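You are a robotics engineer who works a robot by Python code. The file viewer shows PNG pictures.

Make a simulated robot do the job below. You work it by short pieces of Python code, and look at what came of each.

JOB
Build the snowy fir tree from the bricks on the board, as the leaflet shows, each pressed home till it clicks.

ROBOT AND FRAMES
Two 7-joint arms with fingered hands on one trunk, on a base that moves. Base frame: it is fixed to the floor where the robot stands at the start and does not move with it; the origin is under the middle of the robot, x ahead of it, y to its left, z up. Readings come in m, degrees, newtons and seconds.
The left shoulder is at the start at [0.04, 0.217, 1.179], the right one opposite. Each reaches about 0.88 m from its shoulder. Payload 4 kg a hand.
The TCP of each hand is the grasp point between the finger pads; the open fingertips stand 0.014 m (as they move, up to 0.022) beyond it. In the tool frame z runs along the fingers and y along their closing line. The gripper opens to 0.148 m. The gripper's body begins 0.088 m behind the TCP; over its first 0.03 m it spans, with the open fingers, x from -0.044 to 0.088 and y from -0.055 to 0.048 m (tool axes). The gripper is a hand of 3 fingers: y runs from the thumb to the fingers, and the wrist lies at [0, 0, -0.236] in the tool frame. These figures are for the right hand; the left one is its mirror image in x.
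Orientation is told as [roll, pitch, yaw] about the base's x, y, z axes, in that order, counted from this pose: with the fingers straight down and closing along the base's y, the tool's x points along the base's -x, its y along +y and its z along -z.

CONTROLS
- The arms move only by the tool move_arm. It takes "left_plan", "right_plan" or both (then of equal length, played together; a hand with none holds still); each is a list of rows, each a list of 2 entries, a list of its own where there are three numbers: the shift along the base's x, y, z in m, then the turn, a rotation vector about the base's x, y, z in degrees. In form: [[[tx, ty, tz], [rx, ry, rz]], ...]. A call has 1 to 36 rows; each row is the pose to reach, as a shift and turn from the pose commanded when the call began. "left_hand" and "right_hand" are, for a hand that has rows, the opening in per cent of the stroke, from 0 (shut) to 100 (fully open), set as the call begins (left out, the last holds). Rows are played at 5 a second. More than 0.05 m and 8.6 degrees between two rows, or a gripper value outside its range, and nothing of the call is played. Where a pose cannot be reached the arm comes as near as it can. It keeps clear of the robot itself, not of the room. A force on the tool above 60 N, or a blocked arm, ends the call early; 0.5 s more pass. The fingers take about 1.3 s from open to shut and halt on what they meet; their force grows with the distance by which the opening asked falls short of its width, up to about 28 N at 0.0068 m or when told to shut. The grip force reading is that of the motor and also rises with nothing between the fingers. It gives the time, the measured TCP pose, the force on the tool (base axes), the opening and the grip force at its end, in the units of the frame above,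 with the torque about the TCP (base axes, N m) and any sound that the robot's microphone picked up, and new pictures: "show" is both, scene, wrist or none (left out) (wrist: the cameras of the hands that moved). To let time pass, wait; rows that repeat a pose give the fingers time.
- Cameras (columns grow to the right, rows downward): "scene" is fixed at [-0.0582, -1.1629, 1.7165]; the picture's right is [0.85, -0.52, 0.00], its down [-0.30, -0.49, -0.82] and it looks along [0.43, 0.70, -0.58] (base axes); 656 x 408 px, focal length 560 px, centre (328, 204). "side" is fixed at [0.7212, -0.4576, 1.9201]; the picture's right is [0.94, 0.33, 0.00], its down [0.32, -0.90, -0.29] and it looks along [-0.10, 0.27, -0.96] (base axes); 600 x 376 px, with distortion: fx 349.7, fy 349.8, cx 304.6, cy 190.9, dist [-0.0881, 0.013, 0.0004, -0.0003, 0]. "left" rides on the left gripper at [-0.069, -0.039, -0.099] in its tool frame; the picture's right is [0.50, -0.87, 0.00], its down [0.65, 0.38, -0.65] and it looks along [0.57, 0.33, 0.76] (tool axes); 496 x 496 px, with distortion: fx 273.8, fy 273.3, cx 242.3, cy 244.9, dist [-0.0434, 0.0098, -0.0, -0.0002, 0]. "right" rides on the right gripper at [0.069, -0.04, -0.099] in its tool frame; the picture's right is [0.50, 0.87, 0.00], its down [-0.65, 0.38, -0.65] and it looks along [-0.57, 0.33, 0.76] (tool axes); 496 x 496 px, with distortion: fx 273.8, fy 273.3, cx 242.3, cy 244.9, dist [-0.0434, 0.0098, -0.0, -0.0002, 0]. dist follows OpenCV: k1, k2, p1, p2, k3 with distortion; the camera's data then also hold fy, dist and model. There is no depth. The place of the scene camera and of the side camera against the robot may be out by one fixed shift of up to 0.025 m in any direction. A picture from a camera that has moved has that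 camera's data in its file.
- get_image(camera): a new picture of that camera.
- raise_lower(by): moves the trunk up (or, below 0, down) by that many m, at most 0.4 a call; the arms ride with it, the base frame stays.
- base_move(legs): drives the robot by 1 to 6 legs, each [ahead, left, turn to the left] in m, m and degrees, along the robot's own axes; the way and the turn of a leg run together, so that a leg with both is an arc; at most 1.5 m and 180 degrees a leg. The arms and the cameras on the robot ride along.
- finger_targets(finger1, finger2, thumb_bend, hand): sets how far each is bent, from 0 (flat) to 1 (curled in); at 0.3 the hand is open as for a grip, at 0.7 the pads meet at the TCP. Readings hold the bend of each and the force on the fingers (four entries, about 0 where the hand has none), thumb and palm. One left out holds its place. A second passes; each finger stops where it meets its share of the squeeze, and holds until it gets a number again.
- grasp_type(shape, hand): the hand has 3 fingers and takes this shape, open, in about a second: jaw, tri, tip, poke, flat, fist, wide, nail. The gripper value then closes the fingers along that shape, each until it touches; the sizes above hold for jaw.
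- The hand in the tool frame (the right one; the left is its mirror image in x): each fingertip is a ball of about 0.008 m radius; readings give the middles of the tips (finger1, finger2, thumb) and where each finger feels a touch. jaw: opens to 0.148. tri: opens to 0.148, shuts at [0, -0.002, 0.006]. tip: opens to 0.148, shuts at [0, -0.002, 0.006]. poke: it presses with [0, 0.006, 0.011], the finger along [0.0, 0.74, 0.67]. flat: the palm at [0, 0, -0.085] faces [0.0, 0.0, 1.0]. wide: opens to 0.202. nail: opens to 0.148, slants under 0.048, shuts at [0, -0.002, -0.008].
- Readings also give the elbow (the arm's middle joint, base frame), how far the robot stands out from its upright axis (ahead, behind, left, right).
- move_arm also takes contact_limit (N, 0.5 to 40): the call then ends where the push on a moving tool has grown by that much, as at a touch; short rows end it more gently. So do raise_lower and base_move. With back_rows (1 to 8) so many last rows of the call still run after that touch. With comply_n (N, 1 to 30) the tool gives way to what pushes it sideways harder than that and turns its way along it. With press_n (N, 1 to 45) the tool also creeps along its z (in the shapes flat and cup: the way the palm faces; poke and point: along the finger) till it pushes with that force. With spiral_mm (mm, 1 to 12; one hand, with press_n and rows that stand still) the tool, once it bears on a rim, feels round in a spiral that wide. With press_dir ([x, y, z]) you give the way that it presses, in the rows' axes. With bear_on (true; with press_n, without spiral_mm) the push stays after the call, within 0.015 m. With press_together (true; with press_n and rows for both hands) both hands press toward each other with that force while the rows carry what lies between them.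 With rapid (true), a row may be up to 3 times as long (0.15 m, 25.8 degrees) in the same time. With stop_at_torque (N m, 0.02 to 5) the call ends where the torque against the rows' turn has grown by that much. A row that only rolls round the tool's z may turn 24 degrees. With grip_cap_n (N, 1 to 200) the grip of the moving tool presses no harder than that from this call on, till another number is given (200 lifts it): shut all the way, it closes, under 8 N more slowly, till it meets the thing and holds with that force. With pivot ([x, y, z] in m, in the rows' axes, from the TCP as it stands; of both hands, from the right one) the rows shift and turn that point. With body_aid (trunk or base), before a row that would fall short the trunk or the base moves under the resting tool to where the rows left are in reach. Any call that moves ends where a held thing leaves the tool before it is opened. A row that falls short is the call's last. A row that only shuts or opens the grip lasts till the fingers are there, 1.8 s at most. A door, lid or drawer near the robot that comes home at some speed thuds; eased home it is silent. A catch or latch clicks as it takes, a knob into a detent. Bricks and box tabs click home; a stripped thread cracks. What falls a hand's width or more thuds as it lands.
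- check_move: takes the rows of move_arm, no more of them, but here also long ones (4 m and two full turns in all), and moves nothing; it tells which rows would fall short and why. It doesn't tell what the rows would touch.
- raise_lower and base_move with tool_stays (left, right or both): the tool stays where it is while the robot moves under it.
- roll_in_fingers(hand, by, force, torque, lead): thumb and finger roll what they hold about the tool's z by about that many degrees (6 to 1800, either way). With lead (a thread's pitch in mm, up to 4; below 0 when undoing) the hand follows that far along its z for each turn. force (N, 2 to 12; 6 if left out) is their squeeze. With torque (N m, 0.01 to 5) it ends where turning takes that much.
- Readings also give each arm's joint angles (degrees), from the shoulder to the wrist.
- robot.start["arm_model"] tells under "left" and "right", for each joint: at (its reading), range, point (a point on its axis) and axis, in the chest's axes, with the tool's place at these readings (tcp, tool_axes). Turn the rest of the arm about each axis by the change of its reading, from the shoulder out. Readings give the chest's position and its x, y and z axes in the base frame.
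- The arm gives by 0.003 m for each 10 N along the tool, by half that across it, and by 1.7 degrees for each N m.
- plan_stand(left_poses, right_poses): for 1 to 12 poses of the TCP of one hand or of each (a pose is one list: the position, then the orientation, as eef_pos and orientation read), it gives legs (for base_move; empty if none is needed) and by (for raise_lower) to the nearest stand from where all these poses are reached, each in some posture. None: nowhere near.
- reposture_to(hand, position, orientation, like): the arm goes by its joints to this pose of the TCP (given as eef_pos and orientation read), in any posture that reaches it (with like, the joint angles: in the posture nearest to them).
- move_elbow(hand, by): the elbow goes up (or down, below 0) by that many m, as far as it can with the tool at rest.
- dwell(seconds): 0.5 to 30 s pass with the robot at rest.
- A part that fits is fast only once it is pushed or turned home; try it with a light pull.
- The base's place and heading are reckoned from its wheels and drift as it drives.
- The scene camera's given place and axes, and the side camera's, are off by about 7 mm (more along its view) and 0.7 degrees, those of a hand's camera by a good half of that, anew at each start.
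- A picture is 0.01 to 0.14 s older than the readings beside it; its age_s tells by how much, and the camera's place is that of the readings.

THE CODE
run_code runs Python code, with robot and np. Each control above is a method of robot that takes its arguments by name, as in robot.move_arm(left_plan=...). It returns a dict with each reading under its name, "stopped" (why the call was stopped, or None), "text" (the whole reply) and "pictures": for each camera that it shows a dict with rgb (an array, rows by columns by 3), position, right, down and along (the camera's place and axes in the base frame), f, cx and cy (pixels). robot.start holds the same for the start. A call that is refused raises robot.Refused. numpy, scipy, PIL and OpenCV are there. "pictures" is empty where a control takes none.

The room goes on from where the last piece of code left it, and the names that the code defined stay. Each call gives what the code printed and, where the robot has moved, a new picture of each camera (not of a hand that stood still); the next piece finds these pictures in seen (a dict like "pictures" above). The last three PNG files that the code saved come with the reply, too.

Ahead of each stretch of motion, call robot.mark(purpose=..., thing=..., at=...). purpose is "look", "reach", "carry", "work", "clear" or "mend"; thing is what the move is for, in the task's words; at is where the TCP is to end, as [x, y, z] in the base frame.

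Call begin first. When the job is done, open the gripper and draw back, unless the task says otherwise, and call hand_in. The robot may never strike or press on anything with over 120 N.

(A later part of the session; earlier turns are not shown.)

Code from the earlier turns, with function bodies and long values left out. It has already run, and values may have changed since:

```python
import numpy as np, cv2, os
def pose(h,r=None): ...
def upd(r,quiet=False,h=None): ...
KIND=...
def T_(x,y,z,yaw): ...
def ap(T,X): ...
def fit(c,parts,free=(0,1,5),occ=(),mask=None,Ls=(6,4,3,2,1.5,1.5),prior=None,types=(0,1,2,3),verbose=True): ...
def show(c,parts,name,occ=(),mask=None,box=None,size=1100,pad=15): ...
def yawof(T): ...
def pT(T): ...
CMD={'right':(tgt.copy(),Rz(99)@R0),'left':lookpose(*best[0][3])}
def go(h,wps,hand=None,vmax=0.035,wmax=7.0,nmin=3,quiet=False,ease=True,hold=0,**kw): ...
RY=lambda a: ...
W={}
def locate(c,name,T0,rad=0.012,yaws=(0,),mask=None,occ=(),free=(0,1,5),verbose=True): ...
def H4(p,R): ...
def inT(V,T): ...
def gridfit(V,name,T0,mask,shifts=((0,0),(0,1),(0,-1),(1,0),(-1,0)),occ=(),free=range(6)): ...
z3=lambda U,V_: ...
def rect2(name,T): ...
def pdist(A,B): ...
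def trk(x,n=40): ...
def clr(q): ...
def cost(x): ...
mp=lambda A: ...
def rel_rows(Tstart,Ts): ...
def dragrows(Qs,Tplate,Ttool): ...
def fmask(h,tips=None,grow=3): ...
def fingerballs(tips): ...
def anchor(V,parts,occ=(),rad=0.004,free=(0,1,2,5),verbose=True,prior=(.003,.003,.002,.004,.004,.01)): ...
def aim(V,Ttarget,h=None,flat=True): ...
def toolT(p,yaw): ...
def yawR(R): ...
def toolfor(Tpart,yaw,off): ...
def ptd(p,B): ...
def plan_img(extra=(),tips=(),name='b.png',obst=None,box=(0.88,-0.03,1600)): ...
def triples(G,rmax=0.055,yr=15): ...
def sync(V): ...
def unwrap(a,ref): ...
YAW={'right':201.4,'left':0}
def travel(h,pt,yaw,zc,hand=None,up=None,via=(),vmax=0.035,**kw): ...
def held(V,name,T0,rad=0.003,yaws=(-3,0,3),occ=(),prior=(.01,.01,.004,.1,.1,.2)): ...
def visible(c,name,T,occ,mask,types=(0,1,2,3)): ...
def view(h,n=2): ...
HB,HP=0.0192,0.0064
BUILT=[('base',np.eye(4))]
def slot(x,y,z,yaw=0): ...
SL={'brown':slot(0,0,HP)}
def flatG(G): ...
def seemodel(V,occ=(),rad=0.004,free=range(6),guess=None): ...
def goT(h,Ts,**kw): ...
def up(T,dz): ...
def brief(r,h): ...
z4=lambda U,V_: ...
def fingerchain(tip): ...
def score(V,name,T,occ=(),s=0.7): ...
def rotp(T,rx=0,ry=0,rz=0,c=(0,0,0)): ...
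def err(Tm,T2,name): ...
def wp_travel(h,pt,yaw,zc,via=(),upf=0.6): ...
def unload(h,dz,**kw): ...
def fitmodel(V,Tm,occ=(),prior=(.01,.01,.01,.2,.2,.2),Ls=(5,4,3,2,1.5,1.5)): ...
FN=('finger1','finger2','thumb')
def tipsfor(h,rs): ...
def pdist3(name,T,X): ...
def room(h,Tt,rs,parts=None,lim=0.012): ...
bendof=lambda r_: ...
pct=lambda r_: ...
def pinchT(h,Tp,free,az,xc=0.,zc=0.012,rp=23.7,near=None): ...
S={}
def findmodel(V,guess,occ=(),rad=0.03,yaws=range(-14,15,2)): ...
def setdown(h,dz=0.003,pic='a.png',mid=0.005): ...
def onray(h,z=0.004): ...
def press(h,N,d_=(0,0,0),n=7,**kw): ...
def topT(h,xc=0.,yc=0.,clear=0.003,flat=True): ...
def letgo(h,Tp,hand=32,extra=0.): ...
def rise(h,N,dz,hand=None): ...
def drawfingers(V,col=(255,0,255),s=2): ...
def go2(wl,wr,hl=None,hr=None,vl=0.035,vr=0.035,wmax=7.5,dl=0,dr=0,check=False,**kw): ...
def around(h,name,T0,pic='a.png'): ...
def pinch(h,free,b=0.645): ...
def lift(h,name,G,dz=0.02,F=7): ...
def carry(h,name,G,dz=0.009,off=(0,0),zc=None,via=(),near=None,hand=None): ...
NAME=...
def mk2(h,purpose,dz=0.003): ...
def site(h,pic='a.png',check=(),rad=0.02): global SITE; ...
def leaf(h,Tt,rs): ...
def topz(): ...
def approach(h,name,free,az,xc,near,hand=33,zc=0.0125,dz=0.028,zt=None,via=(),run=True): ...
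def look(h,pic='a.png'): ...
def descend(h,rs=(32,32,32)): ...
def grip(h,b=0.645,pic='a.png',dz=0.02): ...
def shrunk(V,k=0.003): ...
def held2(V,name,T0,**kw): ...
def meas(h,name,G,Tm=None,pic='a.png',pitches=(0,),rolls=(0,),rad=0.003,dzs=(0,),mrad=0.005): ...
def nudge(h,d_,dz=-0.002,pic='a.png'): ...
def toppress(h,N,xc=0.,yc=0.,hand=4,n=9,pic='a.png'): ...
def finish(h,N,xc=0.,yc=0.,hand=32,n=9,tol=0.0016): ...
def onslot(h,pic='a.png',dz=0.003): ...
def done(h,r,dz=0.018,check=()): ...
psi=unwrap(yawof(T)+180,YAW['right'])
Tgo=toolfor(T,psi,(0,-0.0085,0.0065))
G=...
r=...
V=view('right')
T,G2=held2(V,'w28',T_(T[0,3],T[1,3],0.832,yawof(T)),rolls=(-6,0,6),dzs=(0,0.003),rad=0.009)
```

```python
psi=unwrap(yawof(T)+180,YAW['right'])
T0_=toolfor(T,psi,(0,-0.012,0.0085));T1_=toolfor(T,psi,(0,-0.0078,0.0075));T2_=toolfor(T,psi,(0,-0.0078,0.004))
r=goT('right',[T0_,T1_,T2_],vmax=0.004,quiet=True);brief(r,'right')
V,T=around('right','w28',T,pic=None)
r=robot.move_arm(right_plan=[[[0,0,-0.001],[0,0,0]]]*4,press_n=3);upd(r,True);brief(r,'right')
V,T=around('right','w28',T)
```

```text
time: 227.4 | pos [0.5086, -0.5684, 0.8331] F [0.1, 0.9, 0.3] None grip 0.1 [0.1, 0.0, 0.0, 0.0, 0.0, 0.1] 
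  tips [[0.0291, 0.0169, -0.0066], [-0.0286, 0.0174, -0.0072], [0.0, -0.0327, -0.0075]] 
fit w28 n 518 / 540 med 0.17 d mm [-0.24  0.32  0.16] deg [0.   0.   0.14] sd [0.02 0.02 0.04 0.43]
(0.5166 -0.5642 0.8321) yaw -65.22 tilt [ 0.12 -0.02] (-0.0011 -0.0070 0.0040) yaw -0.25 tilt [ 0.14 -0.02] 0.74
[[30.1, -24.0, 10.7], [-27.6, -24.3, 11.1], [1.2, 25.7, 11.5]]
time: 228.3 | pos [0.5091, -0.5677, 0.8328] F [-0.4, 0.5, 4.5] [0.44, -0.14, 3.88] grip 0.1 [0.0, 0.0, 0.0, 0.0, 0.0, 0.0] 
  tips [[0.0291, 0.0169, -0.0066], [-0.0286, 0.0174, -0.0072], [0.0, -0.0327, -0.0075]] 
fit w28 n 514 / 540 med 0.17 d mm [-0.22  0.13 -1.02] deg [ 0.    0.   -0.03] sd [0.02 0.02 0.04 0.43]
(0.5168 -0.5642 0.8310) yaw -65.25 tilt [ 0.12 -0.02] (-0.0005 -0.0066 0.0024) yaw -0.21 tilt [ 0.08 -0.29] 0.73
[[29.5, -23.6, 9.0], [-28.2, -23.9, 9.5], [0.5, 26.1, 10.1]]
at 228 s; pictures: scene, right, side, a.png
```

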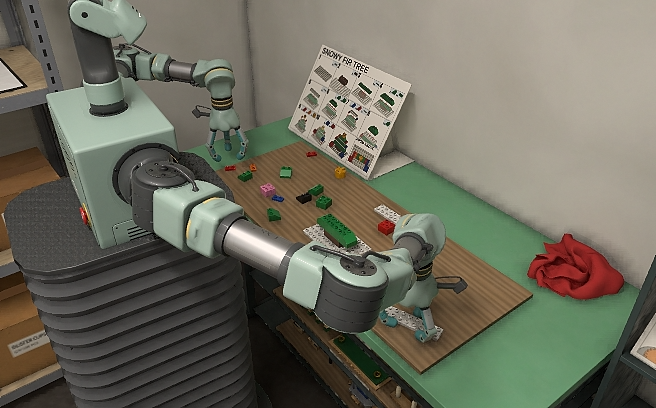

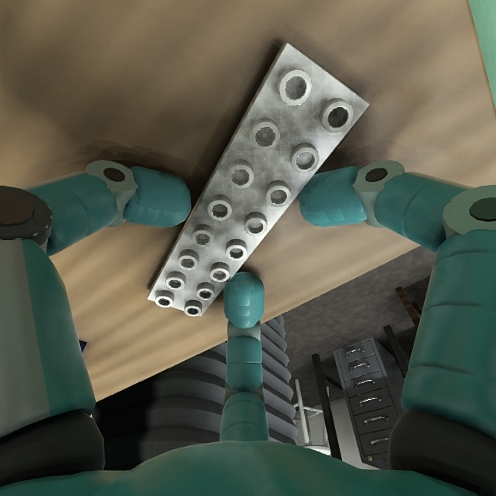

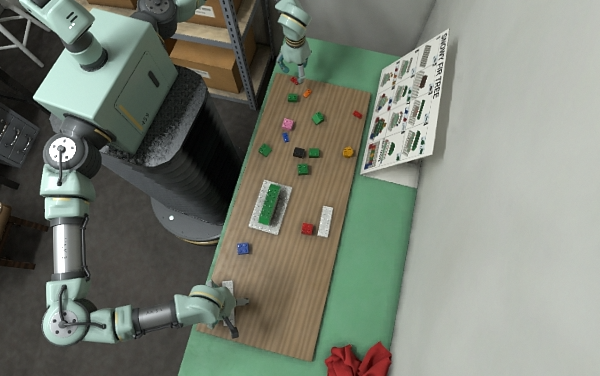

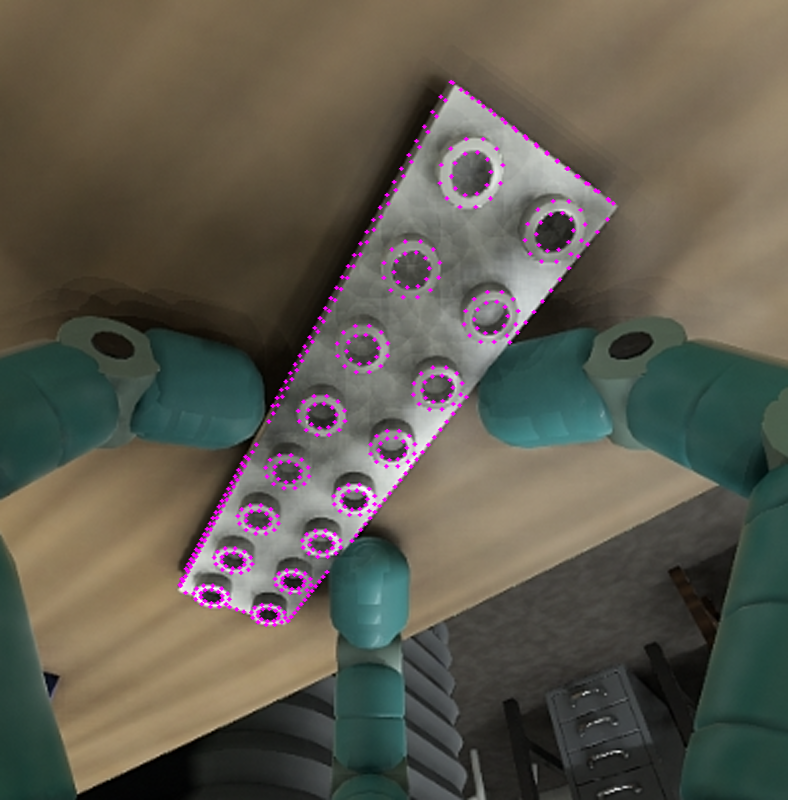

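```python
r=robot.move_arm(right_plan=[[[0,0,0],[0,0,0]]]*3,right_hand=0,press_n=3,grip_cap_n=5);upd(r,True);brief(r,'right');print(r['right_width'])
V=view('right');sync(V);T,G=held2(V,'w28',T,rad=0.003)
robot.mark(purpose='carry',thing='white 2x8 plate',at=[float(x) for x in V['Tt'][:3,3]+[0,0,0.02]])
r=goT('right',[up(V['Tt'],0.022)],vmax=0.008,quiet=True);brief(r,'right');print(r['right_width'])
V=view('right');sync(V);T,G2=held2(V,'w28',V['Tt']@G,rolls=(-10,0,10),dzs=(0,-0.004,-0.018),rad=0.008)
show(V,[('w28',T)],'a.png',mask=V['mask'],pad=60,size=900);
```

```text
time: 229.6 | pos [0.5083, -0.5683, 0.832] F [-1.1, -0.2, 3.2] [-0.02, -0.14, 2.51] grip 0.2 [0.1, 0.3, 0.0, 0.0, 0.6, 0.0] 
  tips [[0.0231, 0.0133, -0.0085], [-0.0165, 0.011, -0.0077], [-0.0002, -0.0321, -0.0069]] [None, [-0.0144, 0.0039, -0.0001], [-0.0002, -0.0279, -0.0001]]
0.0391
[np.float64(0.71)]
w28 (0.5196 -0.5631 0.8314) yaw -67.92 tilt [-0.16 -0.06] | in tool (0.0002 -0.0097 0.0019) yaw 2.40 tilt [0.03 0.02]
tips on part [[23.8, -22.0, 10.4], [-15.8, -21.3, 9.6], [-1.3, 22.4, 8.8]]
time: 231.7 | pos [0.5093, -0.568, 0.8536] F [-0.3, -0.2, 0.3] None grip 5.2 [0.9, 4.9, 0.0, 0.1, 5.9, 0.0] 
  tips [[0.0183, 0.0116, -0.0101], [-0.0121, 0.0092, -0.0091], [0.0001, -0.0328, -0.008]] [[0.0147, 0.0042, -0.0021], [-0.0105, 0.0031, 0.0], [-0.0041, -0.028, -0.0003]]
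0.0364
[np.float64(0.71), np.float64(0.71), np.float64(0.71), np.float64(0.71), np.float64(0.35)]
w28 (0.5217 -0.5642 0.8529) yaw -69.18 tilt [ 0.97 -0.65] | in tool (0.0016 -0.0111 0.0021) yaw 3.62 tilt [ 1.02 -0.59]
tips on part [[17.9, -21.7, 12.3], [-12.6, -21.2, 10.8], [-3.1, 21.5, 10.3]]
at 232 s; pictures: scene, right, side, a.png
```

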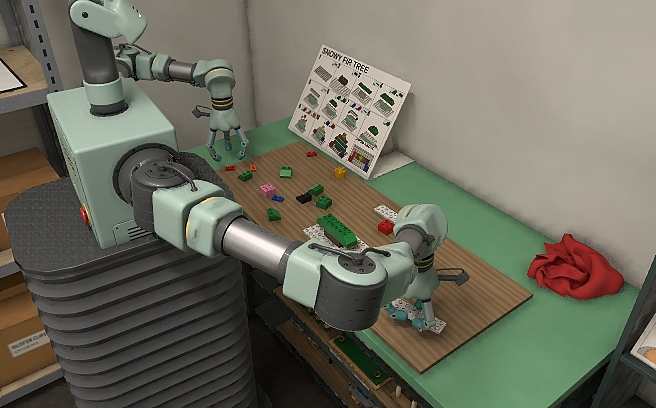

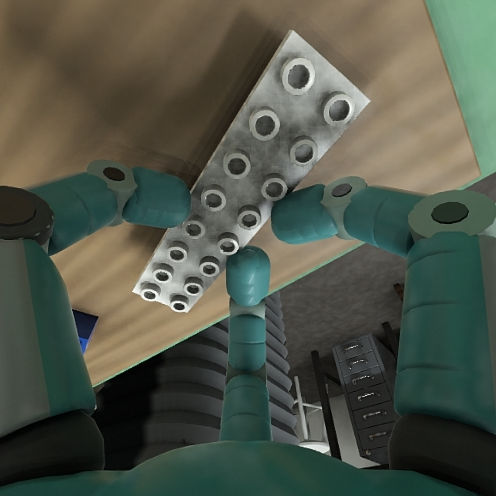

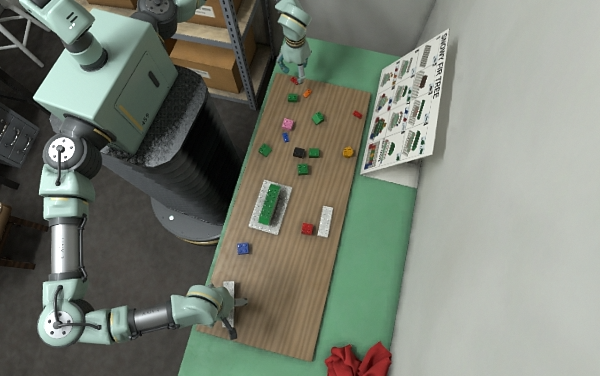

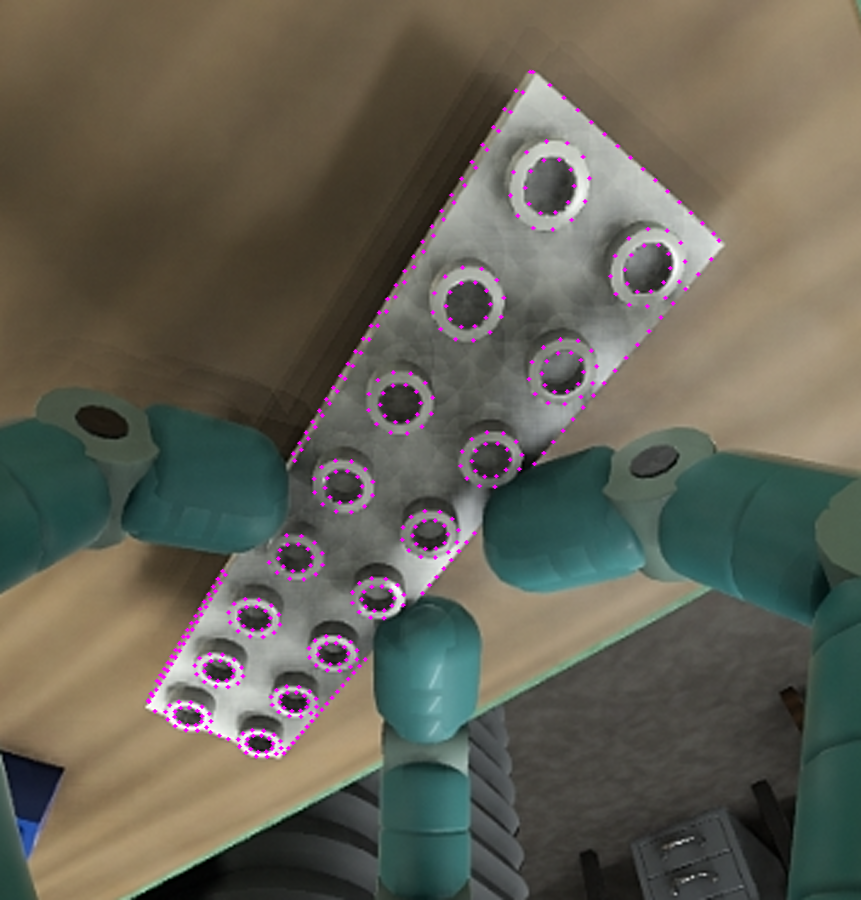

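```python
G=G2
r=carry('right','w28',G,dz=0.010)
s=meas('right','w28',G,mrad=0.006,rolls=(-8,0,8),dzs=(0,-0.004),rad=0.007)
```

```text
13 rows, yaw 114 -> 97 zc 0.902 every row is in reach
time: 234.8 | pos [0.514, -0.2492, 0.8919] F [0.9, -0.2, -0.5] None grip 4.9 [0.8, 5.0, 0.0, 0.0, 6.0, 0.1] 
  tips [[0.0183, 0.0116, -0.0101], [-0.0121, 0.0092, -0.0091], [0.0001, -0.0328, -0.008]] [[0.0157, 0.0052, -0.0022], [-0.0099, 0.0031, -0.0003], [-0.0042, -0.0281, 0.0002]]
fit base n 618 / 686 med 0.20 d mm [-0.03 -0.17 -0.3 ] deg [-0.08  0.    0.1 ] sd [0.02 0.02 0.07 1.24 0.74 0.45]
model (0.5297 -0.2480 0.8302) yaw -86.59 tilt [0.   0.08]
[np.float64(0.73), np.float64(0.73), np.float64(0.73), np.float64(0.31), np.float64(0.31)]
w28 (0.5273 -0.2488 0.8896) yaw -86.59 tilt [ 0.01 -0.45] | in tool (0.0017 -0.0112 0.0022) yaw 3.67 tilt [ 1.37 -0.38]
tips on part [[17.8, -21.8, 12.6], [-12.7, -21.3, 10.9], [-3.2, 21.4, 10.3]]
off slot (0.0007 -0.0025 0.0082) yaw -0.00 tilt [ 0.53 -0.02]
at 235 s; pictures: scene, right, side, a.png
```

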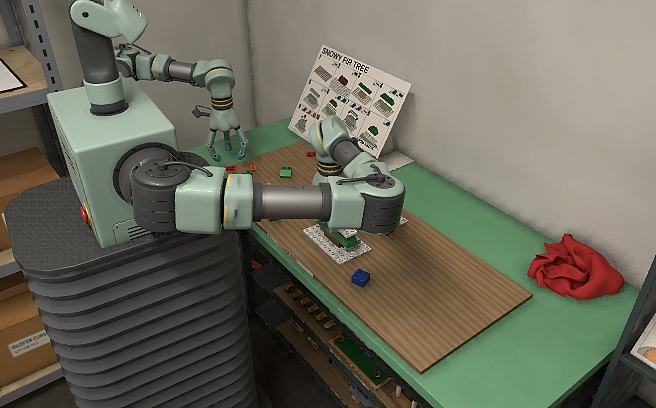

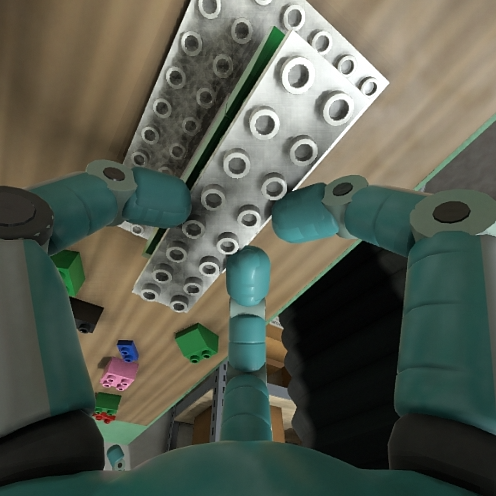

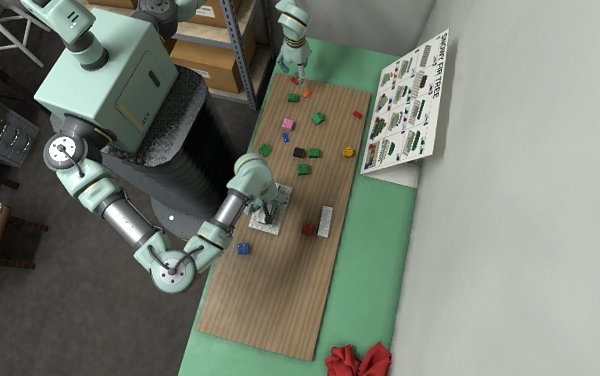

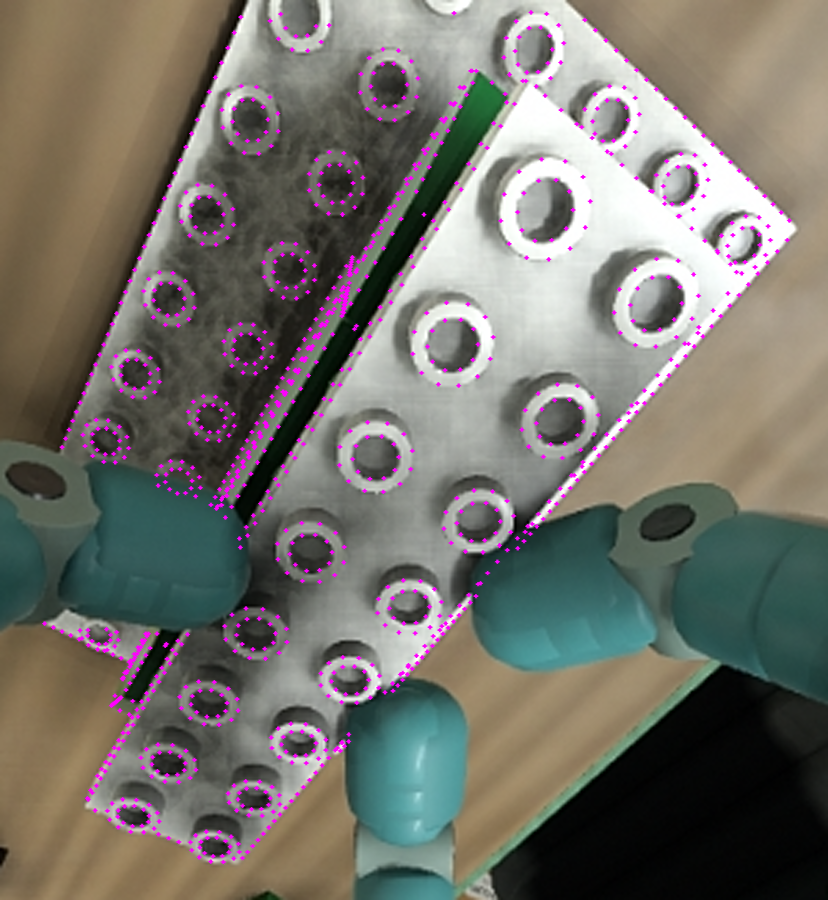

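```python
mk2('right','carry');s=setdown('right',dz=0.0025,pic=None)
```

```text
time: 236.0 | pos [0.5176, -0.2486, 0.8881] F [1.6, -0.1, 4.0] None grip 4.5 [0.8, 5.4, 0.0, 0.1, 6.9, 0.0] 
  tips [[0.0183, 0.0116, -0.0101], [-0.0121, 0.0092, -0.0091], [0.0001, -0.0328, -0.008]] [[0.0163, 0.005, -0.0023], [-0.011, 0.0023, -0.0032], [-0.0047, -0.0279, -0.0004]]
fit base n 677 / 731 med 0.21 d mm [-0.19  0.15  0.88] deg [-0.05  0.16 -0.01] sd [0.02 0.02 0.06 1.07 0.72 0.43]
model (0.5297 -0.2485 0.8311) yaw -86.60 tilt [0.16 0.13]
[np.float64(0.73)]
w28 (0.5297 -0.2483 0.8859) yaw -86.55 tilt [0.1  0.25] | in tool (0.0016 -0.0112 0.0021) yaw 3.68 tilt [ 1.45 -0.66]
tips on part [[17.8, -21.8, 12.4], [-12.6, -21.3, 10.6], [-3.1, 21.4, 10.3]]
off slot (-0.0000 -0.0002 0.0036) yaw 0.05 tilt [-0.13 -0.05]
at 236 s; pictures: scene, right, side
```

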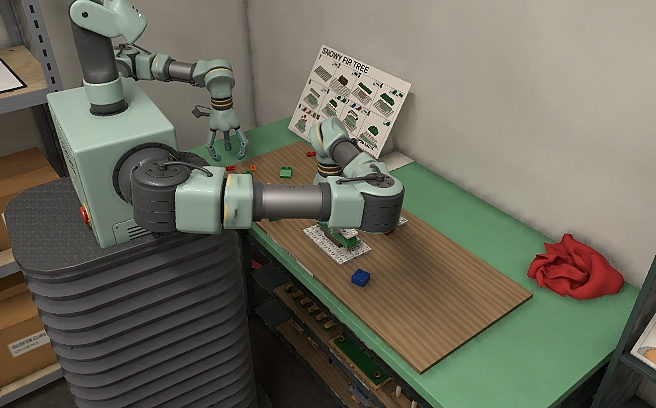

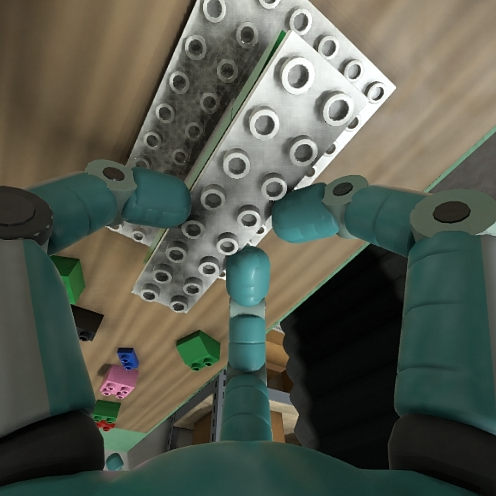

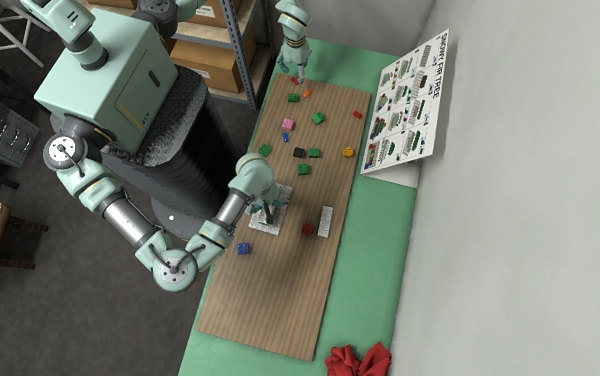

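```python
robot.mark(purpose='clear',thing='white 2x8 plate',at=[float(x) for x in CMD['right'][0]+[0,0,0.03]])
r=robot.move_arm(right_plan=[[[0,0,0.001],[0,0,0]]]*3,right_hand=39,grip_cap_n=200);upd(r,True);brief(r,'right')
s=onslot('right')
```

```text
time: 237.1 | pos [0.5179, -0.2506, 0.8872] F [0.2, -0.2, 0.2] [0.06, 0.02, 0.16] grip 0.0 [0.1, 0.1, 0.0, 0.1, 0.0, 0.0] 
  tips [[0.0315, 0.0175, -0.0022], [-0.0305, 0.0189, -0.0032], [0.0009, -0.0396, 0.001]] 
fit base n 707 / 836 med 0.24 d mm [ 0.18  0.14 -0.03] deg [ 0.09 -0.49  0.1 ] sd [0.02 0.02 0.06 1.02 0.7  0.41]
model (0.5306 -0.2492 0.8310) yaw -86.50 tilt [-0.32  0.04]
[np.float64(0.74)]
w28 (0.5307 -0.2491 0.8856) yaw -86.48 tilt [0.1  0.14] | in tool (0.0007 -0.0114 0.0016) yaw 3.63 tilt [ 1.5 -0.5]
tips on part [[32.4, -27.0, 4.3], [-29.4, -32.3, 3.7], [-1.6, 28.1, 0.8]]
off slot (-0.0000 0.0004 0.0034) yaw 0.02 tilt [-0.08  0.43]
at 237 s; pictures: scene, right, side, a.png
```

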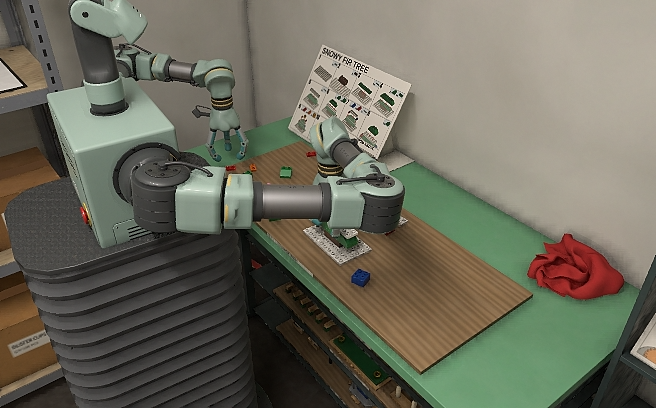

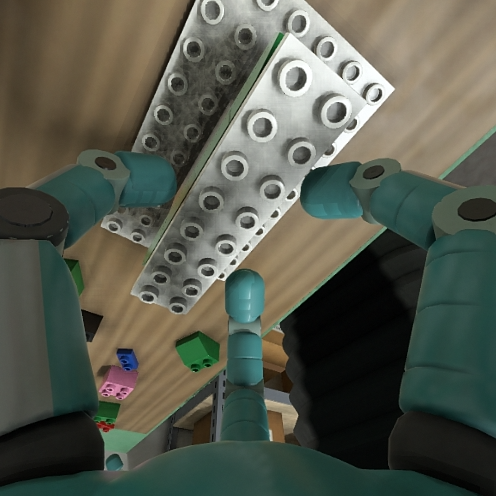

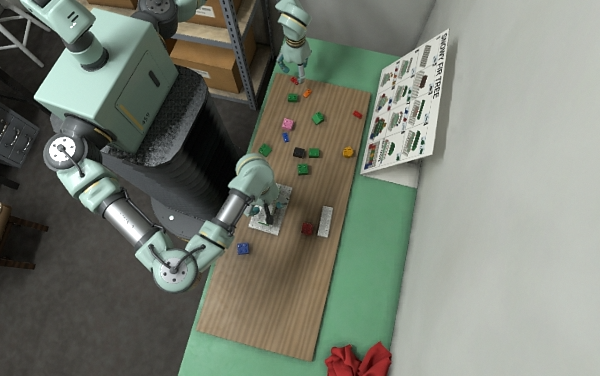

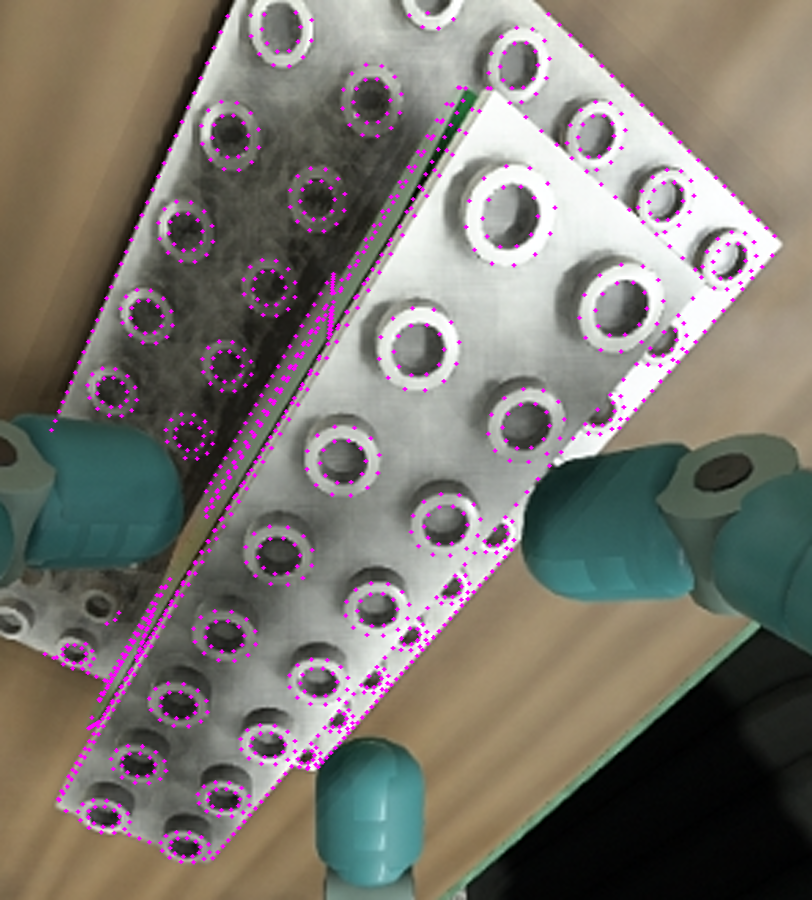

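```python
def over(h,xc,yc,psi,clear=0.008,f=0.8):
    s=S[h];t=KIND[s['name']][0];H=(HP if t=='p' else HB)+0.004
    Tp=H4(ap(s['Tm']@SL[s['name']],np.array([[xc,yc,H+s['E'][2,3]+0.014+clear]]))[0],RY(psi));p0,Ra=CMD[h]
    robot.mark(purpose='work',thing=NAME[s['name']],at=[float(x) for x in Tp[:3,3]-[0,0,clear+0.003]])
    r=go(h,[(np.r_[p0[:2],p0[2]+f*(Tp[2,3]-p0[2])],Ra),(Tp[:3,3],Tp[:3,:3])],vmax=0.014,wmax=8,quiet=True);YAW[h]=psi;brief(r,h);return r
def down(h,N,n=9):
    r=robot.move_arm(**{h+'_plan':[[[0,0,-0.002],[0,0,0]]]*n},press_n=N,press_dir=[0,0,-1]);upd(r,True);brief(r,h);CMD[h]=pose(h);return r
r=over('right',0.002,0,yawof(s['Tm'])+150)
r=robot.finger_targets(finger1=0.685,finger2=0.685,thumb_bend=0.685,hand='right');upd(r,True);brief(r,'right')
s=onslot('right')
```

```text
time: 239.9 | pos [0.528, -0.2507, 0.9179] F [-0.4, 0.2, -0.3] None grip 0.0 [0.0, 0.0, 0.0, 0.0, 0.1, 0.0] 
  tips [[0.0315, 0.0175, -0.0022], [-0.0314, 0.0193, -0.0029], [0.0002, -0.0374, -0.0034]] 
time: 241.2 | pos [0.5275, -0.2513, 0.9181] F [0.6, 0.0, 1.0] [0.01, 0.14, 0.23] grip 0.1 [0.0, 0.1, 0.0, 0.0, 0.0, 0.0] 
  tips [[0.0104, 0.006, 0.0049], [-0.0098, 0.0058, 0.005], [0.0004, -0.0119, 0.0065]] 
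fit base n 665 / 694 med 0.21 d mm [-0.1  -0.43 -0.18] deg [ 0.02 -0.06 -0.14] sd [0.03 0.03 0.07 1.35 1.98 0.51]
model (0.5303 -0.2480 0.8309) yaw -86.64 tilt [-0.38  0.01]
[np.float64(0.68)]
w28 (0.5302 -0.2480 0.8857) yaw -86.56 tilt [-0.18  0.26] | in tool (-0.0030 0.0001 0.0329) yaw -30.25 tilt [-0.16  0.14]
tips on part [[8.7, -11.8, 28.0], [-8.6, -1.4, 27.9], [9.1, 8.7, 26.4]]
off slot (0.0001 0.0003 0.0036) yaw 0.08 tilt [-0.23  0.21]
at 241 s; pictures: scene, right, side, a.png
```

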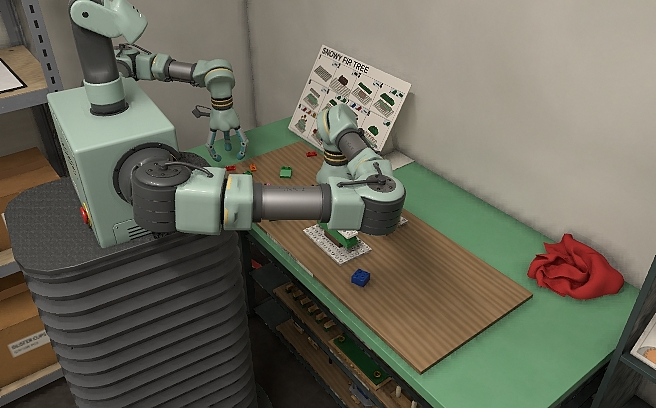

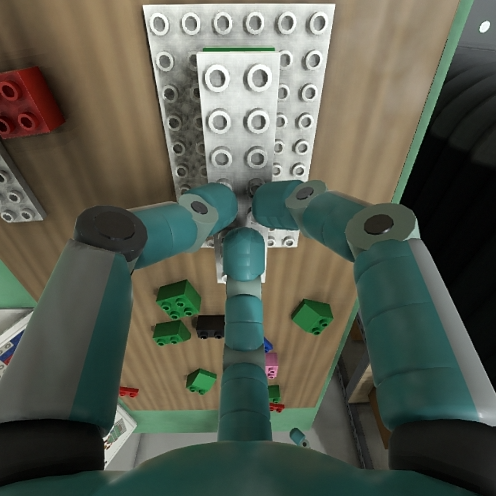

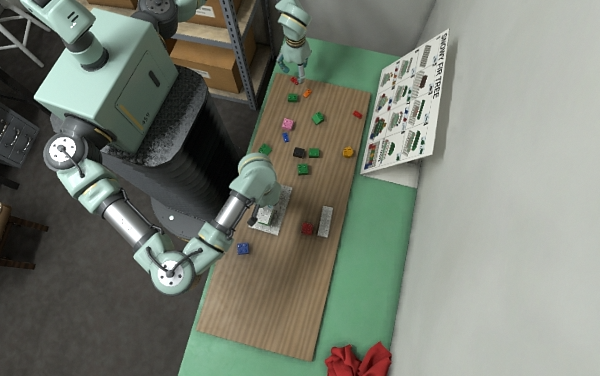

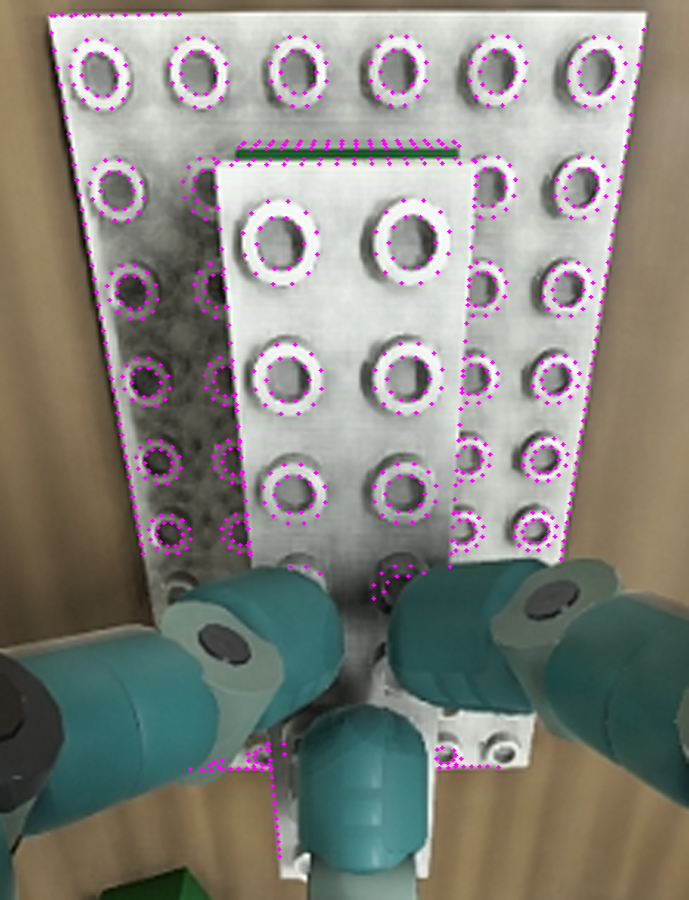

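```python
def down(h,N,n=9,d_=(0,0)):
    s=S[h];dv=(s['Tm']@SL[s['name']])[:3,:3]@np.r_[d_,0]
    r=robot.move_arm(**{h+'_plan':[[[float(dv[0]),float(dv[1]),-0.002],[0,0,0]]]*n},press_n=N,press_dir=[0,0,-1]);upd(r,True);brief(r,h);CMD[h]=pose(h);return r
r=down('right',33,d_=(-0.0005,0.0015))
done('right',r,check=('g24',))
```

```text
time: 243.7 | pos [0.5307, -0.2499, 0.9085] F [-3.0, -1.6, 29.4] [-1.69, -2.07, 25.95] grip 14.8 [12.5, 8.7, 0.1, 0.0, 8.4, 0.0] 
  tips [[0.0091, 0.0049, 0.0051], [-0.0093, 0.0068, 0.0041], [-0.0002, -0.0113, 0.0049]] [[0.0081, 0.0038, 0.0142], [-0.0068, 0.0082, 0.0133], [0.0033, -0.0122, 0.0145]]
NO CLICK
at 244 s; pictures: scene, right, side
```

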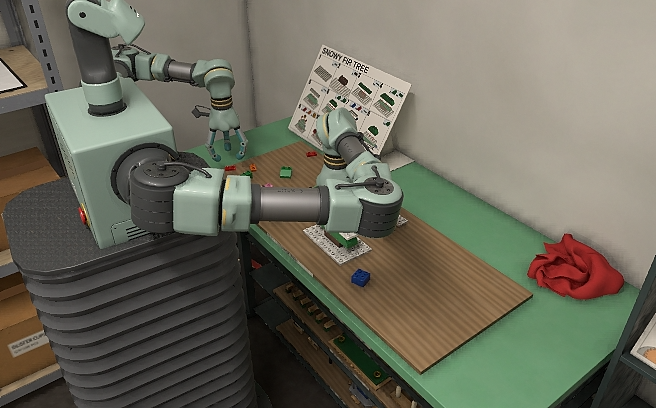

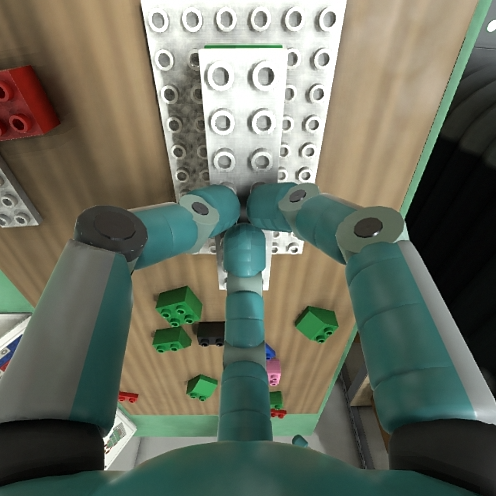

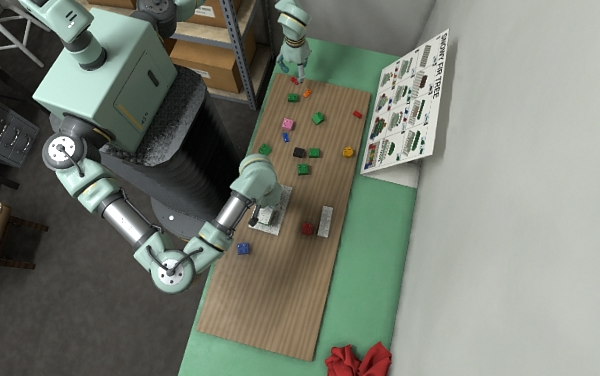

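```python
s=onslot('right',dz=0.002)
```

```text
fit base n 686 / 716 med 0.21 d mm [-0.34 -0.07  1.5 ] deg [0.1  0.27 0.22] sd [0.03 0.03 0.06 0.95 1.78 0.47]
model (0.5304 -0.2494 0.8324) yaw -86.42 tilt [-0.11 -0.09]
[np.float64(0.64)]
w28 (0.5304 -0.2495 0.8843) yaw -86.41 tilt [ 0.91 -0.42] | in tool (-0.0007 0.0010 0.0258) yaw -30.18 tilt [-0.36 -1.36]
tips on part [[6.4, -8.8, 20.5], [-10.5, -1.2, 21.6], [6.5, 9.9, 21.1]]
off slot (0.0000 0.0001 0.0007) yaw 0.01 tilt [0.4  1.01]
at 244 s; pictures: a.png
```

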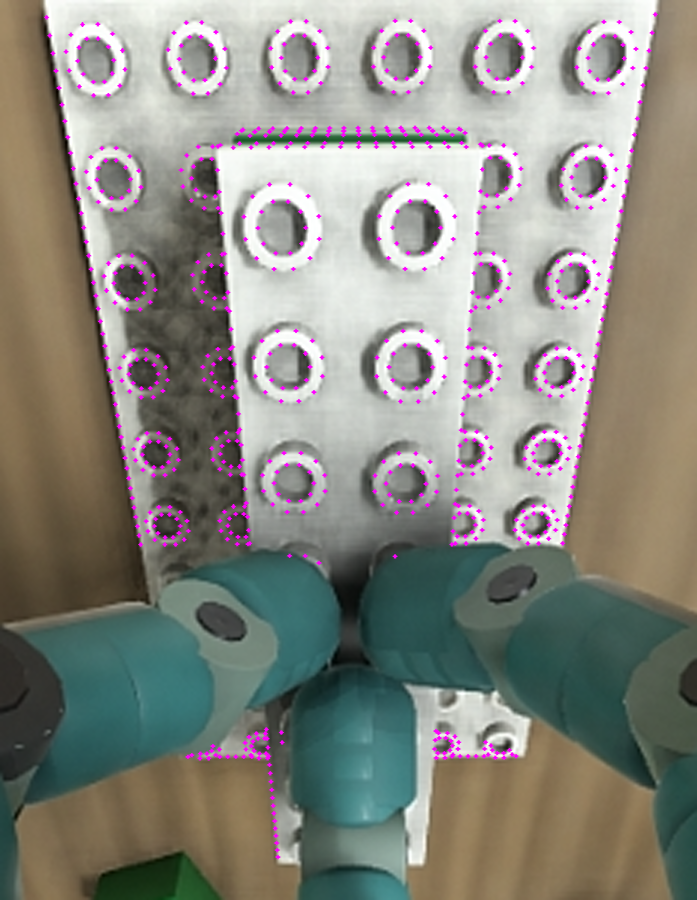

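```python
r=press('right',39,n=6)
done('right',r,check=('g24',))
```

```text
time: 245.0 | heard: click | pos [0.5306, -0.2498, 0.9081] F [-3.5, -2.9, 39.3] [-3.43, -3.06, 36.85] grip 20.1 [15.5, 12.0, 0.0, 0.1, 11.7, 0.0] 
  tips [[0.0091, 0.0049, 0.0051], [-0.0093, 0.0068, 0.0041], [-0.0002, -0.0113, 0.0049]] [[0.0093, 0.0028, 0.0138], [-0.007, 0.0057, 0.0137], [0.0031, -0.0114, 0.0138]]
time: 246.4 | stopped in row 4 (right hand): the held thing left the tool; the commanded pose is now the measured one | pos [0.5296, -0.2515, 0.9177] F [-0.7, 0.0, 0.9] None grip 0.1 [0.0, 0.0, 0.1, 0.1, 0.0, 0.0] 
  tips [[0.011, 0.0062, 0.0059], [-0.0108, 0.0062, 0.0055], [-0.0001, -0.0119, 0.0059]] 
[0.84, 0.84, 0.84, 0.83] (0.5317 -0.2662 0.8303) yaw -86.43 tilt [0.01 0.02]
w28 dz mm 0.03 score 0.67
Traceback (most recent call last):
  File "code144", line 3, in <module>
    done('right',r,check=('g24',))
    ~~~~^^^^^^^^^^^^^^^^^^^^^^^^^^
  File "code131", line 25, in done
    rise(h,r[h+'_force'][2],dz);site(h,check=(name,)+tuple(check));return True
                                ~~~~^^^^^^^^^^^^^^^^^^^^^^^^^^^^^^
  File "code122", line 9, in site
    oc=[(k,Tm@t) for k,t in BUILT if k!=n];Dm,M=fit(V,[(n,Tm@SL[n])],mask=V['mask'],occ=oc,free=(2,),Ls=(3,2,1.5),verbose=False);print(n,'dz mm %.2f'%((Dm@Tm)[2,3]*1e3-Tm[2,3]*1e3),'score %.2f'%score(V,n,Tm@SL[n],oc))
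                                                ~~~^^^^^^^^^^^^^^^^^^^^^^^^^^^^^^^^^^^^^^^^^^^^^^^^^^^^^^^^^^^^^^^^^^^^^^^^^^^^^
  File "code16", line 99, in fit
    X=np.vstack([ap(T,model(n)['pts'][i]) for n,T,i,*_ in M]);q,nr,w=[np.concatenate([m[k] for m in M]) for k in(3,4,5)]
ValueError: need at least one array to concatenate
at 246 s; pictures: scene, right, side
```

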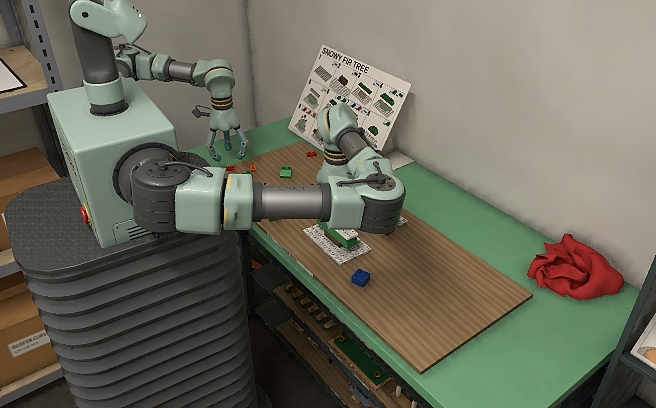

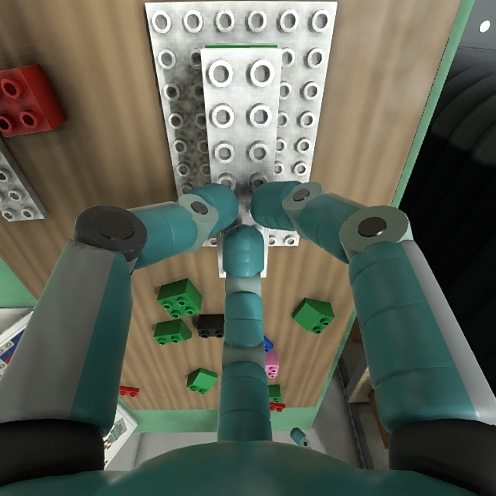

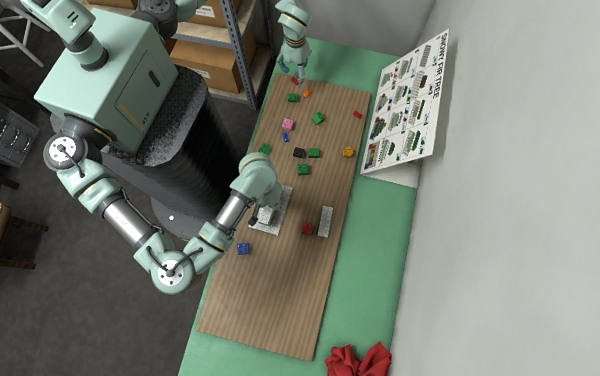

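```python
SITE=T_(0.5304,-0.2494,0.8305,-86.45)
def site(h,pic='a.png',check=(),rad=0.02):
    global SITE
    V=view(h);Tm=seemodel(V,rad=0.005);sc=score(V,'base',Tm,[(n,Tm@t) for n,t in BUILT]);print('score %.2f'%sc)
    if sc<0.55: Tm=findmodel(V,SITE,rad=rad,yaws=range(-4,5,2));print('MOVED')
    sync(V);SITE=T_(Tm[0,3],Tm[1,3],0.8305,yawof(Tm))
    for n in check:
        try:
            oc=[(k,Tm@t) for k,t in BUILT if k!=n];Dm,M=fit(V,[(n,Tm@SL[n])],mask=V['mask'],occ=oc,free=(2,),Ls=(3,2,1.5),verbose=False);print(n,'dz mm %.2f'%((Dm@Tm)[2,3]*1e3-Tm[2,3]*1e3),'score %.2f'%score(V,n,Tm@SL[n],oc))
        except ValueError: print(n,'hidden')
    if pic: show(V,[(n,Tm@t) for n,t in BUILT],pic,mask=V['mask'],size=900)
    return V,Tm
print([n for n,t in BUILT])
V,Tm=site('right',check=('w28',))
SL.update({'slopeD':slot(32,0,3*HP+2*HB,0),'slopeE':slot(-32,0,3*HP+2*HB,180),'slopeA':slot(-16,0,4*HP+3*HB,180),'slopeC':slot(16,0,4*HP+3*HB,0)})
for az_ in(0,90,180,270):
    Tgr,psi=pinchT('right',W['g22'],'finger2',az_,0.,near=70);print('g22',az_,round(psi),room('right',Tgr,(33,33,33)))
for n in('slopeD','slopeE'):
  for f in FN:
    Tgr,psi=pinchT('right',W[n],f,0,-0.005,near=120);print(n,f,round(psi),room('right',Tgr,(32,32,32)))
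for n in ('slopeE','black','g22','slopeD'):
    Tn=locate(V,n,W[n],rad=0.005,mask=V['mask']);print(n,pT(Tn),pT(W[n]))
```

```text
['base', 'brown', 'g28', 'slopeF', 'g24', 'slopeB', 'w28']
fit base n 941 / 961 med 0.20 d mm [-0.31  0.4  -0.24] deg [-0.01  0.02  0.02] sd [0.03 0.03 0.07 0.57 0.56 0.44]
model (0.5307 -0.2502 0.8303) yaw -86.43 tilt [0.02 0.01]
score 0.85
w28 dz mm 0.04 score 0.74
g22 0 -5 [('finger1', 'black', np.float64(0.3)), ('finger1', 'g22', np.float64(3.3)), ('thumb', 'g22', np.float64(3.3))]
g22 90 85 [('finger1', 'g22', np.float64(3.3)), ('finger2', 'black', np.float64(-13.9)), ('thumb', 'g22', np.float64(3.3))]
g22 180 175 [('finger1', 'g22', np.float64(3.3)), ('thumb', 'black', np.float64(-0.8)), ('thumb', 'slopeE', np.float64(6.7)), ('thumb', 'g22', np.float64(3.3))]
g22 270 -95 [('finger1', 'g22', np.float64(3.3)), ('thumb', 'g22', np.float64(3.3))]
slopeD finger1 194 [('finger2', 'slopeD', np.float64(2.4)), ('thumb', 'slopeD', np.float64(2.4))]
slopeD finger2 -46 [('finger1', 'slopeD', np.float64(2.4)), ('thumb', 'slopeD', np.float64(2.4))]
slopeD thumb 74 [('finger1', 'slopeD', np.float64(2.4)), ('finger2', 'slopeD', np.float64(2.4))]
slopeE finger1 -42 [('finger2', 'slopeE', np.float64(2.4)), ('thumb', 'black', np.float64(-7.1)), ('thumb', 'slopeE', np.float64(2.4))]
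slopeE finger2 78 [('finger1', 'black', np.float64(-7.1)), ('finger1', 'slopeE', np.float64(2.4)), ('thumb', 'slopeE', np.float64(2.4))]
slopeE thumb 198 [('finger1', 'slopeE', np.float64(2.4)), ('finger2', 'black', np.float64(-7.1)), ('finger2', 'slopeE', np.float64(2.4))]
fit slopeE n 116 / 131 med 0.14 d mm [-0.34  0.32  0.  ] deg [0.   0.   0.46] sd [ 0.15  0.17 11.55]
slopeE (0.5991 -0.0310 0.8300) yaw 108.63 tilt [-0.08  0.08] (0.5977 -0.0296 0.8300) yaw 108.17 tilt [-0.08  0.08]
fit black n 55 / 65 med 0.20 d mm [-0.05  0.71  0.  ] deg [0.   0.   0.78] sd [ 0.32  0.31 31.15]
black (0.5516 -0.0460 0.8300) yaw 95.74 tilt [-0.08  0.08] (0.5503 -0.0449 0.8300) yaw 94.96 tilt [-0.08  0.08]
fit g22 n 177 / 184 med 0.17 d mm [-0.54 -0.57  0.  ] deg [ 0.    0.   -0.47] sd [0.08 0.11 6.87]
g22 (0.5844 -0.1001 0.8301) yaw 24.64 tilt [-0.08  0.08] (0.5829 -0.0987 0.8301) yaw 25.11 tilt [-0.08  0.08]
fit slopeD n 130 / 149 med 0.12 d mm [-0.79  0.42  0.  ] deg [0.   0.   0.12] sd [0.1  0.14 8.97]
slopeD (0.4443 -0.0775 0.8299) yaw -15.41 tilt [-0.08  0.08] (0.4425 -0.0760 0.8299) yaw -15.53 tilt [-0.08  0.08]
at 246 s; pictures: a.png
```

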